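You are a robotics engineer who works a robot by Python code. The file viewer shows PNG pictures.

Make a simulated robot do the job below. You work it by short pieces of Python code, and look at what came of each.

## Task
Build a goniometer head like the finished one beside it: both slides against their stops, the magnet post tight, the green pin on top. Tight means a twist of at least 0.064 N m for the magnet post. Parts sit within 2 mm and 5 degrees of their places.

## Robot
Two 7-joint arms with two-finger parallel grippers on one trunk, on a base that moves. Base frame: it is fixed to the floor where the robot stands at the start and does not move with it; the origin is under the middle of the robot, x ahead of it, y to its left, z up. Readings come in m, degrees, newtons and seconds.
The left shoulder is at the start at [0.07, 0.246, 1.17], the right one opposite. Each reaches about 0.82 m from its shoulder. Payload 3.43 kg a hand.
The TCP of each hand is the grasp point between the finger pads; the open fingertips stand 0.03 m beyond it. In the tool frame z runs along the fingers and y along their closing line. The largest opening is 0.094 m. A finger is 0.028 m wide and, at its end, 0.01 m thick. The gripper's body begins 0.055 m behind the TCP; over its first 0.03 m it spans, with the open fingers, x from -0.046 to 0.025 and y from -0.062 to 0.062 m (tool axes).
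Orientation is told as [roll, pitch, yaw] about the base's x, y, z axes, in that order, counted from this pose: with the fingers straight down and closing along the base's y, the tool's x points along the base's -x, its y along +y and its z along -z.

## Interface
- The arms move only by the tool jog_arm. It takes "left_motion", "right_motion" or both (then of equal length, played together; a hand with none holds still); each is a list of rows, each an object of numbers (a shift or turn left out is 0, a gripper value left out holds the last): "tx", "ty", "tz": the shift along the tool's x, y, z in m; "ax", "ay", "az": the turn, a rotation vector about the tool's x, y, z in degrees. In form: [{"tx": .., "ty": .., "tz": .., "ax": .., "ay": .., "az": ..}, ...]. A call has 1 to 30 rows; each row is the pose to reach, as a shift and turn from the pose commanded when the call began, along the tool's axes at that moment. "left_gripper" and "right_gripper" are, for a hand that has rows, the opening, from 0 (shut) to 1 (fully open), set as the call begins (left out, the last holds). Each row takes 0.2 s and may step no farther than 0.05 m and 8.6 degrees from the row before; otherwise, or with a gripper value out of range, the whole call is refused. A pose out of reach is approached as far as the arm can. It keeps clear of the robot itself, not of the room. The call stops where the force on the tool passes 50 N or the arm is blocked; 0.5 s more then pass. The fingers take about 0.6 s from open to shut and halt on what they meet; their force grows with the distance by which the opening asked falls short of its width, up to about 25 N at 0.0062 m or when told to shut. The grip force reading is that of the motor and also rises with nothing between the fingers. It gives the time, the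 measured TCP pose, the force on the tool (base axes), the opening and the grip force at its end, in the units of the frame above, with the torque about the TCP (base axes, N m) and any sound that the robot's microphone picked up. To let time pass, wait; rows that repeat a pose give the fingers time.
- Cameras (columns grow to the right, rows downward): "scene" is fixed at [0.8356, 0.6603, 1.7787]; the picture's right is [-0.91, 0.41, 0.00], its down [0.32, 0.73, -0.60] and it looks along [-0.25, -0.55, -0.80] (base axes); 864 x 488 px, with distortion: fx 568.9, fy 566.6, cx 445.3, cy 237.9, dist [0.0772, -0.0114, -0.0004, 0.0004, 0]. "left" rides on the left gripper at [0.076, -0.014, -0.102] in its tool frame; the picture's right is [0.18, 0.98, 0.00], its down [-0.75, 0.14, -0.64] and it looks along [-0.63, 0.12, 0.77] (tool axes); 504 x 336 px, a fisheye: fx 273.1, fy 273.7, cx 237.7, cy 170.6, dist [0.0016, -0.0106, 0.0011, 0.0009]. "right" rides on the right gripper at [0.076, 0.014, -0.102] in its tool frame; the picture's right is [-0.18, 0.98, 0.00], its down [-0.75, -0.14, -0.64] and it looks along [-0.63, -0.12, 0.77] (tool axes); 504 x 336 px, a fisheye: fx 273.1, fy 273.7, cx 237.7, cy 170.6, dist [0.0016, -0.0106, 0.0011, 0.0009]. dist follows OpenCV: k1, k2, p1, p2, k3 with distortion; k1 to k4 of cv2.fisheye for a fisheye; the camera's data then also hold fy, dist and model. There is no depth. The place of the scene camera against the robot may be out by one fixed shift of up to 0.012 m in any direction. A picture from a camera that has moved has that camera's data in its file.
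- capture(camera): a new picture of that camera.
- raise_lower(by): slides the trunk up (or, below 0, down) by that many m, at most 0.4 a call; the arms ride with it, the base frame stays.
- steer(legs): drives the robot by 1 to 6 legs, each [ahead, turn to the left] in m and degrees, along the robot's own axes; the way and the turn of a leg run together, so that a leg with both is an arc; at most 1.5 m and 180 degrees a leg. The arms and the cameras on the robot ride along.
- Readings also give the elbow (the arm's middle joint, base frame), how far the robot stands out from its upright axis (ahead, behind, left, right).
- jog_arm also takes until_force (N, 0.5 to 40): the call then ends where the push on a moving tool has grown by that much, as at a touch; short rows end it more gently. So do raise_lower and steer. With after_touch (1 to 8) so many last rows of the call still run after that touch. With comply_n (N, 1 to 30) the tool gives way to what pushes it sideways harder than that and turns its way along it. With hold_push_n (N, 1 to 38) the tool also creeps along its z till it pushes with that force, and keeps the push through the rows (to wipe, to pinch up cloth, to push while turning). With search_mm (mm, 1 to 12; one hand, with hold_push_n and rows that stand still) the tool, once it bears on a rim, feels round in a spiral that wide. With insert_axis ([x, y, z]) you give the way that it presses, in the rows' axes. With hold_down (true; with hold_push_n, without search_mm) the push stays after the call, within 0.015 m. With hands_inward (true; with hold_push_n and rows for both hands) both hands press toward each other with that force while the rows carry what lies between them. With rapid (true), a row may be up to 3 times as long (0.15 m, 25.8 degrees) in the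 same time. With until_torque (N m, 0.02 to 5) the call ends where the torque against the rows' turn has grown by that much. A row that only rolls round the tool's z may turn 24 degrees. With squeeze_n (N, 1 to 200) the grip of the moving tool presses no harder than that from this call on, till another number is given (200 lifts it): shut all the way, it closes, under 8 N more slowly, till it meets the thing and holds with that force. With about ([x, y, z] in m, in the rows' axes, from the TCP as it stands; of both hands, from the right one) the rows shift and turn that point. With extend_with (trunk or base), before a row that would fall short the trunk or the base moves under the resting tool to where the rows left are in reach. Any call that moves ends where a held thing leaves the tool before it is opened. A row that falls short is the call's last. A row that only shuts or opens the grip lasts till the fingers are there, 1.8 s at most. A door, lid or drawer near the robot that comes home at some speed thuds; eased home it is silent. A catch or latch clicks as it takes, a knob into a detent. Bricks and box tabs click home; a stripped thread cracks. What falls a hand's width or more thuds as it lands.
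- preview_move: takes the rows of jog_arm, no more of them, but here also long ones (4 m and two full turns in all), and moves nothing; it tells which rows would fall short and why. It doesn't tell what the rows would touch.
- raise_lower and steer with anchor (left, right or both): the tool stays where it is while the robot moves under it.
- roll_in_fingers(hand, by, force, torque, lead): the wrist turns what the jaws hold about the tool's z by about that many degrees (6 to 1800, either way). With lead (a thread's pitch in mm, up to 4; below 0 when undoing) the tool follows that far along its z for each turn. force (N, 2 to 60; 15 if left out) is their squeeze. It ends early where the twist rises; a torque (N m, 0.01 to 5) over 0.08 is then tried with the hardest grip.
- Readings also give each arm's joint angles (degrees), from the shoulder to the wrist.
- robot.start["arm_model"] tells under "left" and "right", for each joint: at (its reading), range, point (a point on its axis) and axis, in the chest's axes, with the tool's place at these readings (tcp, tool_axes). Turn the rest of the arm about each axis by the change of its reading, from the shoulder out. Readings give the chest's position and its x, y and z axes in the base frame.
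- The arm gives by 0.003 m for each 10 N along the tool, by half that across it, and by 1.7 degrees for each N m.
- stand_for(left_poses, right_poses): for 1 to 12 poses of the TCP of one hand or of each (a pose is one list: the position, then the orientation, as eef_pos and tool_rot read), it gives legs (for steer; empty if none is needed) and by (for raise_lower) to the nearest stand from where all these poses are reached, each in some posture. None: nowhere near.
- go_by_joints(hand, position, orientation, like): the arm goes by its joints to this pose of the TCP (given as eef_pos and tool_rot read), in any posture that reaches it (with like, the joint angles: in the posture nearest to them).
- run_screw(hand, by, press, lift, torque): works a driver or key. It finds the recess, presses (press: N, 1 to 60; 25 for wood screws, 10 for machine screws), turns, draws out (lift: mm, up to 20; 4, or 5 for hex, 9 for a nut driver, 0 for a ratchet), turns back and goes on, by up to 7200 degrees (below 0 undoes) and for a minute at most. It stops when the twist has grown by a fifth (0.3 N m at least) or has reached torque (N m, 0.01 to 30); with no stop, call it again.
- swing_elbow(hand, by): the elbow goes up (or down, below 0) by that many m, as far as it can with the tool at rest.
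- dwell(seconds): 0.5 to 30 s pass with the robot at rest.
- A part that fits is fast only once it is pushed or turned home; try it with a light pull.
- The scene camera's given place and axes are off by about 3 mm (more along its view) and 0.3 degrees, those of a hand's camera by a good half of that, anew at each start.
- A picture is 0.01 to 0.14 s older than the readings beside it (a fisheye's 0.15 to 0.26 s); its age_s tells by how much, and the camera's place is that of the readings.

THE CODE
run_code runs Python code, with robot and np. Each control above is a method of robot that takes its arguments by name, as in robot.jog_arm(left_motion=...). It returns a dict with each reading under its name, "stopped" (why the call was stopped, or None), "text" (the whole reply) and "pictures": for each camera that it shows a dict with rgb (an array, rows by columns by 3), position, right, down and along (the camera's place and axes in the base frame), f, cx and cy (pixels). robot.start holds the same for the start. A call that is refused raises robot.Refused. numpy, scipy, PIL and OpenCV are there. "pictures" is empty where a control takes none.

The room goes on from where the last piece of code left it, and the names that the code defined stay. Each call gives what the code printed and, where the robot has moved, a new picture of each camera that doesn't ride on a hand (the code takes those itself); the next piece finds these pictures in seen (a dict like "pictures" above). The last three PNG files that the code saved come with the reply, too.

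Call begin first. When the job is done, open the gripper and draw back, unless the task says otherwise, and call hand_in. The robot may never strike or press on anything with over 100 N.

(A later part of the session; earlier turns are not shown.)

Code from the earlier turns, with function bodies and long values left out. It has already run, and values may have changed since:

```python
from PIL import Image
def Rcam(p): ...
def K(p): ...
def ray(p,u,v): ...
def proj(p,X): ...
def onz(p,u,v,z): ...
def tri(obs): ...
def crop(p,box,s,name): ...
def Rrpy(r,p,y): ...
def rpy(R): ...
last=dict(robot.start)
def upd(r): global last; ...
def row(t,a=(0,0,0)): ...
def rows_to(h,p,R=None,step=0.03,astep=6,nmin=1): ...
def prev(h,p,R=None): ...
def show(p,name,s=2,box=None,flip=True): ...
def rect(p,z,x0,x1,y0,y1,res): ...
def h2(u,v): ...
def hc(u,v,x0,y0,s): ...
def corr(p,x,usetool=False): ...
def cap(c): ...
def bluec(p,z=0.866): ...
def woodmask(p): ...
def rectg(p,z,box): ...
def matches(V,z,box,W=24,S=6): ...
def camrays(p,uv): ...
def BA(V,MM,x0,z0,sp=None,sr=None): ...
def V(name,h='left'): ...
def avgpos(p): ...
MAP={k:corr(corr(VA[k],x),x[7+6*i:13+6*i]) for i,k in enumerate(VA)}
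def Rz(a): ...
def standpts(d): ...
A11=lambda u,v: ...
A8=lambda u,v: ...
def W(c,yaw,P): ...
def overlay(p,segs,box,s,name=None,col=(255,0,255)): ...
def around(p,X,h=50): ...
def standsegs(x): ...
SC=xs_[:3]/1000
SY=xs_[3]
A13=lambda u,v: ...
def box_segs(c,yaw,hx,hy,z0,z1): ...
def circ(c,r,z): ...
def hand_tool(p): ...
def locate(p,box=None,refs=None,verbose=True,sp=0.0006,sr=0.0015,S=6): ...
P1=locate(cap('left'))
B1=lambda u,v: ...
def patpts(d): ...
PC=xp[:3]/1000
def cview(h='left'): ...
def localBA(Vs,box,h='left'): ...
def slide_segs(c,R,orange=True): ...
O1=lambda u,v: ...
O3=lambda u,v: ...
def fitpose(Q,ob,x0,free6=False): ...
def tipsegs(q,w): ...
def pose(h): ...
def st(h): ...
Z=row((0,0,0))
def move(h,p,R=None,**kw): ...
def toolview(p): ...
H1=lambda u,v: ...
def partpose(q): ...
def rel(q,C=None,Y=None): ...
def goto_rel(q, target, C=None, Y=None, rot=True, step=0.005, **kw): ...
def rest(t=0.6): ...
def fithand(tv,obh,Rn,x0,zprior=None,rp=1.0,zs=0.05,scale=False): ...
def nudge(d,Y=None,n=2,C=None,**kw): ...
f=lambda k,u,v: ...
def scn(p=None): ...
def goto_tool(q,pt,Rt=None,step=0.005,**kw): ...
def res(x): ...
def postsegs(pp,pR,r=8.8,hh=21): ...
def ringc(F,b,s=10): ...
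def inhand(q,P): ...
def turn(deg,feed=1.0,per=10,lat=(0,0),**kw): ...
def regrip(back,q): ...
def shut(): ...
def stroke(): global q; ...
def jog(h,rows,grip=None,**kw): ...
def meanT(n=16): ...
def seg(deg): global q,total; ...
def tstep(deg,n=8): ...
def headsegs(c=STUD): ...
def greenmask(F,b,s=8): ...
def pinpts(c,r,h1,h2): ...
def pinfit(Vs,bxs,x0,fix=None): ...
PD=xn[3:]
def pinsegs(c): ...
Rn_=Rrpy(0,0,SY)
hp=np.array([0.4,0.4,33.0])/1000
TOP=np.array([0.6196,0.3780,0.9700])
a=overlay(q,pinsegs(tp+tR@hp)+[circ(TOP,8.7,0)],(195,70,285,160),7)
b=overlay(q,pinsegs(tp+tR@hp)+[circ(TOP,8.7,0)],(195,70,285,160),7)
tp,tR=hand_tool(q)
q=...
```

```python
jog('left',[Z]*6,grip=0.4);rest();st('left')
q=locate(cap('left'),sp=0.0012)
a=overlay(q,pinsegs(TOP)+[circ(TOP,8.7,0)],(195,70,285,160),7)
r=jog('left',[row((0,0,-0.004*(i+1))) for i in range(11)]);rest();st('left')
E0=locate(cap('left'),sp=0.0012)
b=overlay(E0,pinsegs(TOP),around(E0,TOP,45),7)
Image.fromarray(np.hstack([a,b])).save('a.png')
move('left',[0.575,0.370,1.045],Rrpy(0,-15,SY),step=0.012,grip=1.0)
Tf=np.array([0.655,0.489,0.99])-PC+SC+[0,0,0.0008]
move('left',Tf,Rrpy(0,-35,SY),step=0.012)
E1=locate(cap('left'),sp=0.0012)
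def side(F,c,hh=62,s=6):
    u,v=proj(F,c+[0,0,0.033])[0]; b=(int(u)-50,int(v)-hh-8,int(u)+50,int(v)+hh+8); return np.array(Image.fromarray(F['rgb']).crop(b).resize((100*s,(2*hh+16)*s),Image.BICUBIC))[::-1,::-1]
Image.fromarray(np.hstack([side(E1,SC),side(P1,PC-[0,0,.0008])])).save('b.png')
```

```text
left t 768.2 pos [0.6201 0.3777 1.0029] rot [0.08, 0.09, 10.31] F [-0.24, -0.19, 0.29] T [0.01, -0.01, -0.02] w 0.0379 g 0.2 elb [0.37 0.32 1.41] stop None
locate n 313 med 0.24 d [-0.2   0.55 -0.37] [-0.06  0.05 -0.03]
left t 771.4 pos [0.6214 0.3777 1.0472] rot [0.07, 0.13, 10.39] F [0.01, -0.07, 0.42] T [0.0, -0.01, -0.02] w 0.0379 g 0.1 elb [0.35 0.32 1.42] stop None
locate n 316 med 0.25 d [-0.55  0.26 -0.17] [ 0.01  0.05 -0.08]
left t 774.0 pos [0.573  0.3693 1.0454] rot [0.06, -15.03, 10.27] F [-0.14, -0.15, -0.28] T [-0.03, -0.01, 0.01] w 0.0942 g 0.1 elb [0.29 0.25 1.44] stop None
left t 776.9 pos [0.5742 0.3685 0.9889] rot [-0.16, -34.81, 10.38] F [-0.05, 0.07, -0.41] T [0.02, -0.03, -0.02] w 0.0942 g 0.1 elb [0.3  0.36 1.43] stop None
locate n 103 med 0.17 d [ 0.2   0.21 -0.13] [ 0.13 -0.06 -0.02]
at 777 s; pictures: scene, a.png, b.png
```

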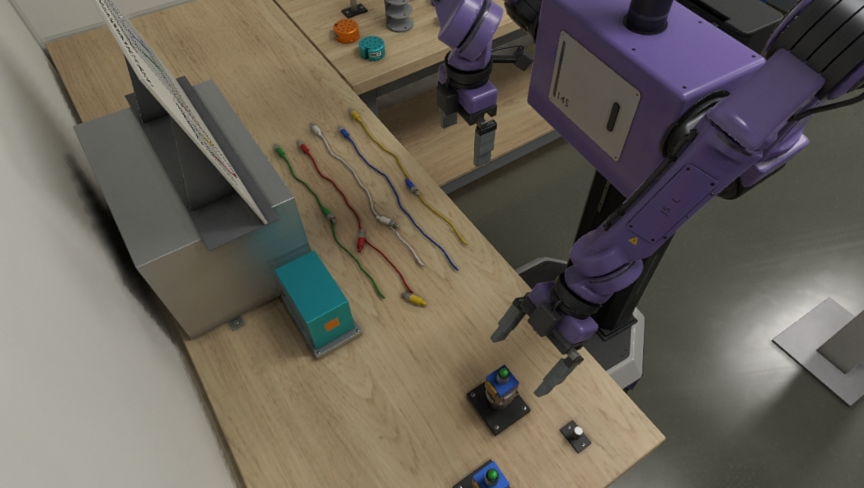

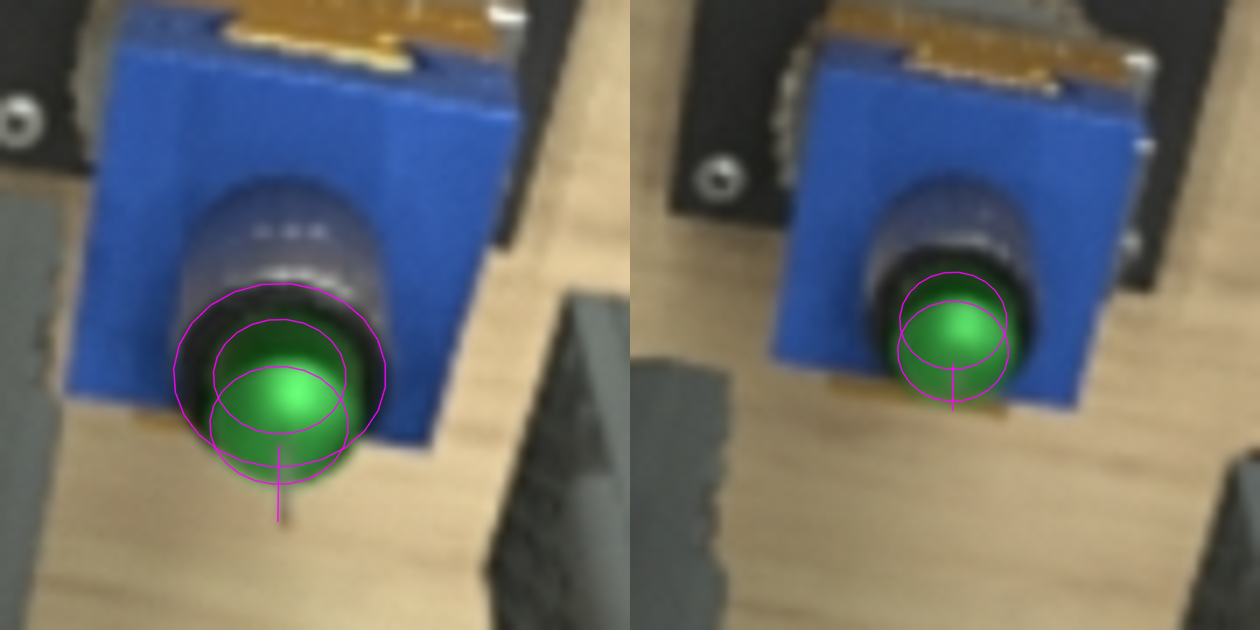

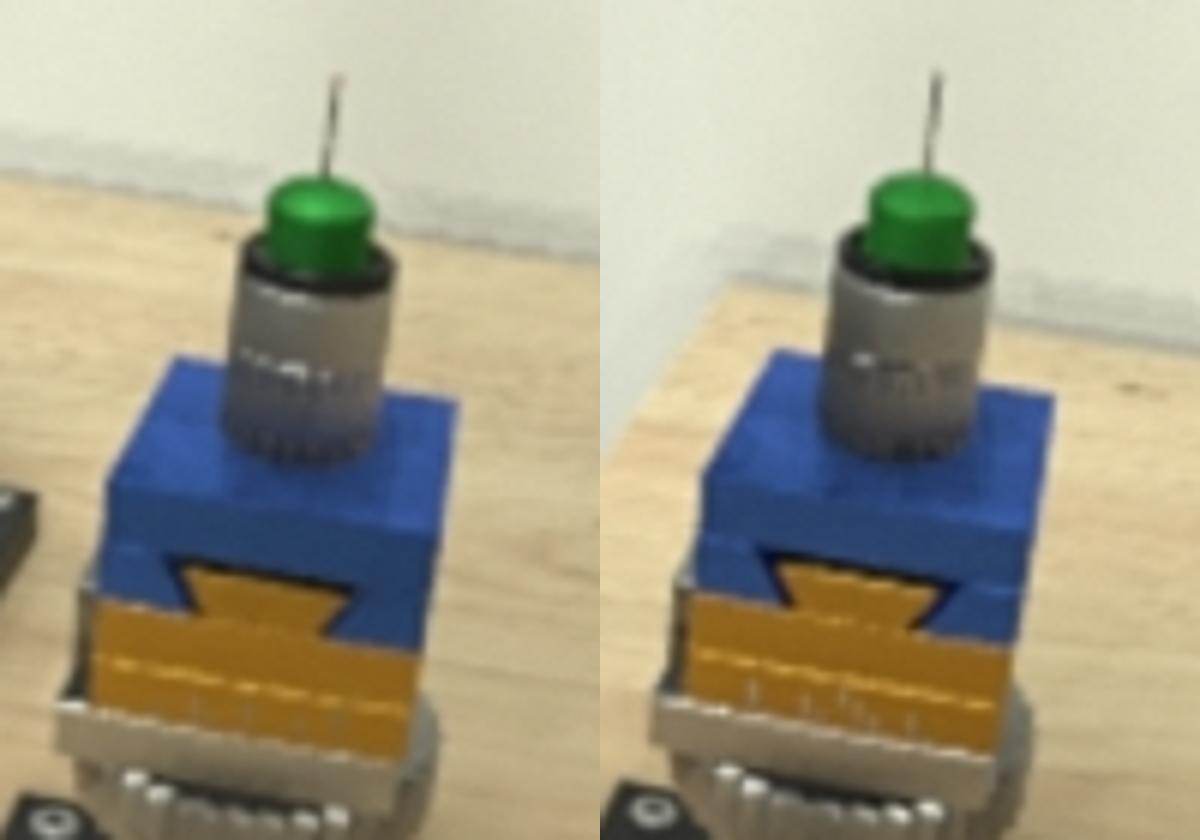

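```python
move('left',[0.56,0.36,1.06],Rrpy(0,-25,SY),step=0.015)
move('left',[0.605,0.315,1.06],Rrpy(0,-25,80),step=0.015)
Ts=hand_tool(MAP['a13'])[0]-PC+SC+[0,0,0.0008]
move('left',Ts,Rrpy(0,-35,80),step=0.012)
E2=locate(cap('left'),sp=0.0012)
Image.fromarray(np.hstack([side(E2,SC),side(MAP['a13'],PC-[0,0,.0008])])).save('a.png')
EV=[E1,E2];bx=[around(F,TOP+[0,0,.005],24) for F in EV]
xe=pinfit(EV,bx,list(TOP*1000)+list(PD),fix=PD)
PVw=[P1,MAP['a13']];bx=[around(F,PC+[0,0,.055],24) for F in PVw]
xq=pinfit(PVw,bx,list(PC*1000+[0,0,50])+list(PD),fix=PD)
print('mine',Rz(SY).T@(xe-SC*1000),'pattern',Rz(SY).T@(xq-PC*1000+[0,0,0.8]))
move('left',[0.58,0.31,1.08],Rrpy(0,-15,70),step=0.015)
move('left',[0.50,0.33,1.14],Rrpy(0,0,10))
Ef=cap('left');show(Ef,'b.png')
```

```text
left t 781.6 pos [0.56   0.3604 1.0599] rot [0.03, -25.08, 10.32] F [0.16, 0.1, -0.2] T [0.0, 0.01, 0.0] w 0.0942 g 0.0 elb [0.23 0.57 1.21] stop None
left t 785.1 pos [0.6064 0.3162 1.0603] rot [0.22, -24.89, 79.83] F [0.17, 0.05, 0.21] T [-0.02, 0.01, 0.01] w 0.0942 g 0.1 elb [0.37 0.48 1.31] stop None
left t 787.7 pos [0.6128 0.3289 0.9939] rot [-0.35, -34.98, 80.24] F [0.09, -0.05, 0.24] T [0.03, -0.02, 0.02] w 0.0942 g 0.0 elb [0.4  0.46 1.29] stop None
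locate n 91 med 0.21 d [ 0.16  0.25 -0.  ] [ 0.03 -0.02  0.03]
[619.38 377.99 969.61] 0.74
[699.11 498.51 970.11] 0.71
mine [ 0.26634719 -0.07740268 50.64074195] pattern [-0.14485681  0.06676064 51.14756445]
left t 790.2 pos [0.5803 0.3094 1.081 ] rot [0.0, -15.0, 70.03] F [0.04, -0.06, 0.13] T [-0.05, 0.01, 0.02] w 0.0942 g 0.0 elb [0.34 0.51 1.3 ] stop None
left t 793.4 pos [0.4994 0.3304 1.1397] rot [0.25, -0.33, 10.11] F [0.03, -0.12, 0.17] T [0.0, -0.02, 0.02] w 0.0942 g 0.1 elb [0.26 0.55 1.27] stop None
at 793 s; pictures: scene, a.png, b.png
```

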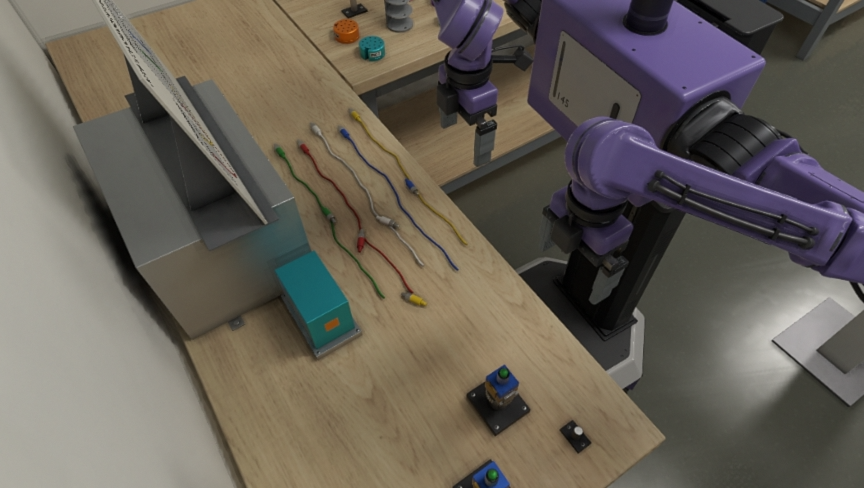

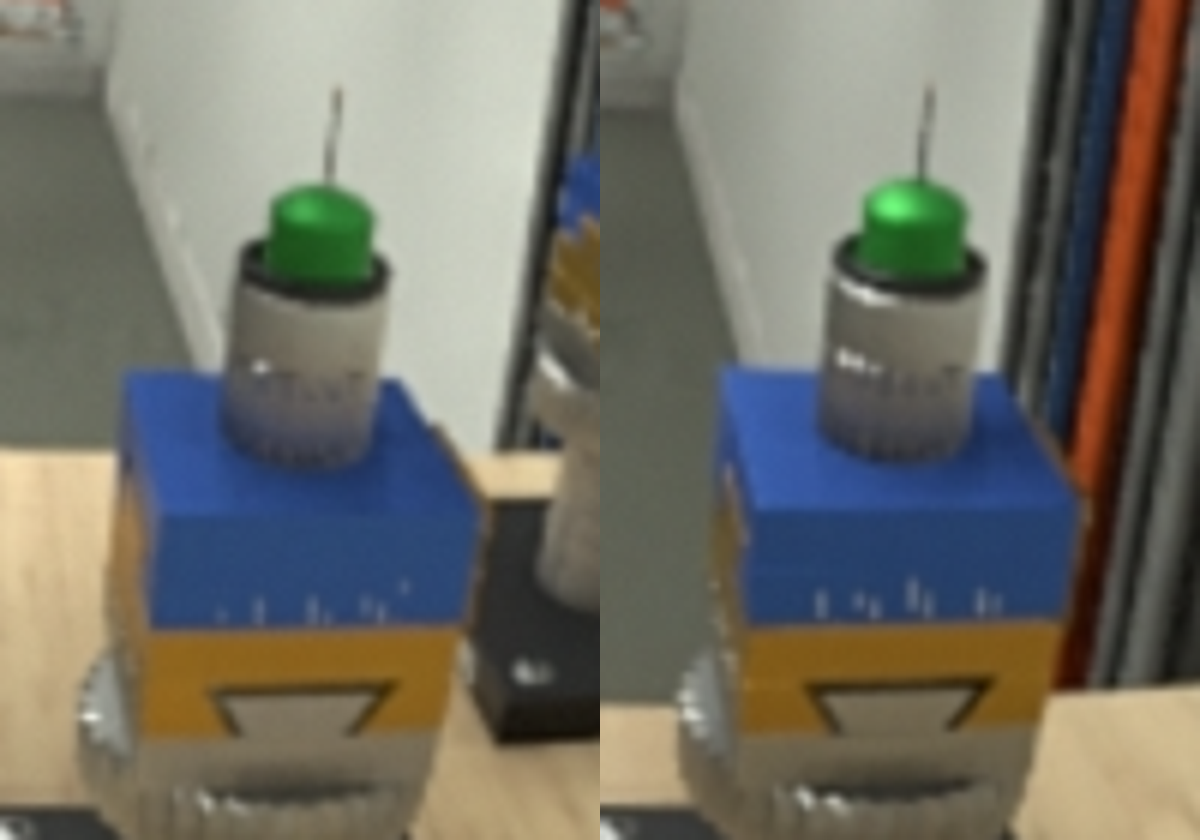

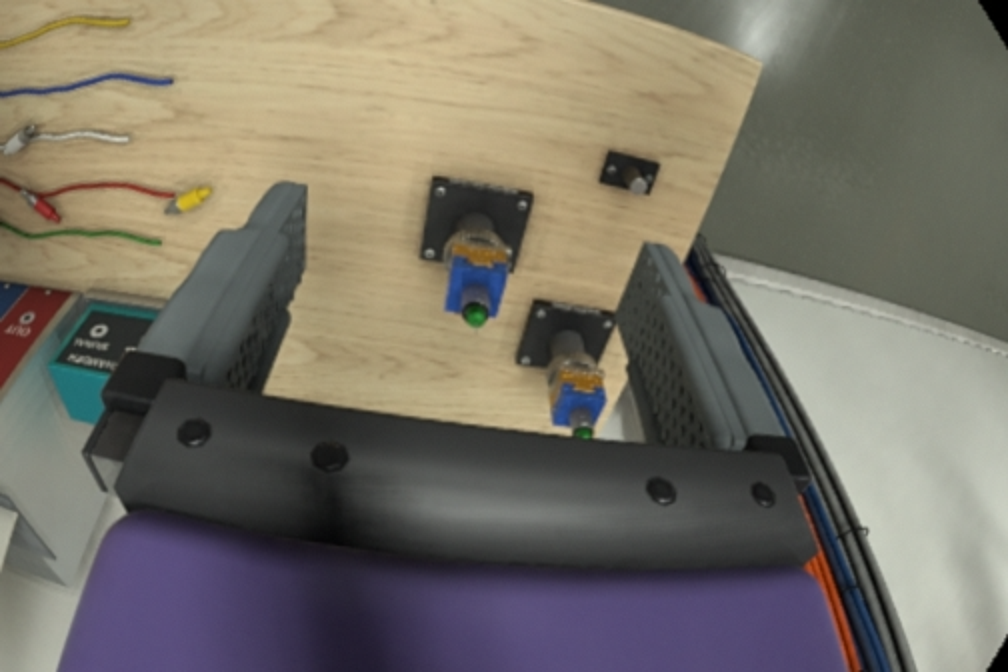

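Request:
hand_in()

```text
Handed in.
```

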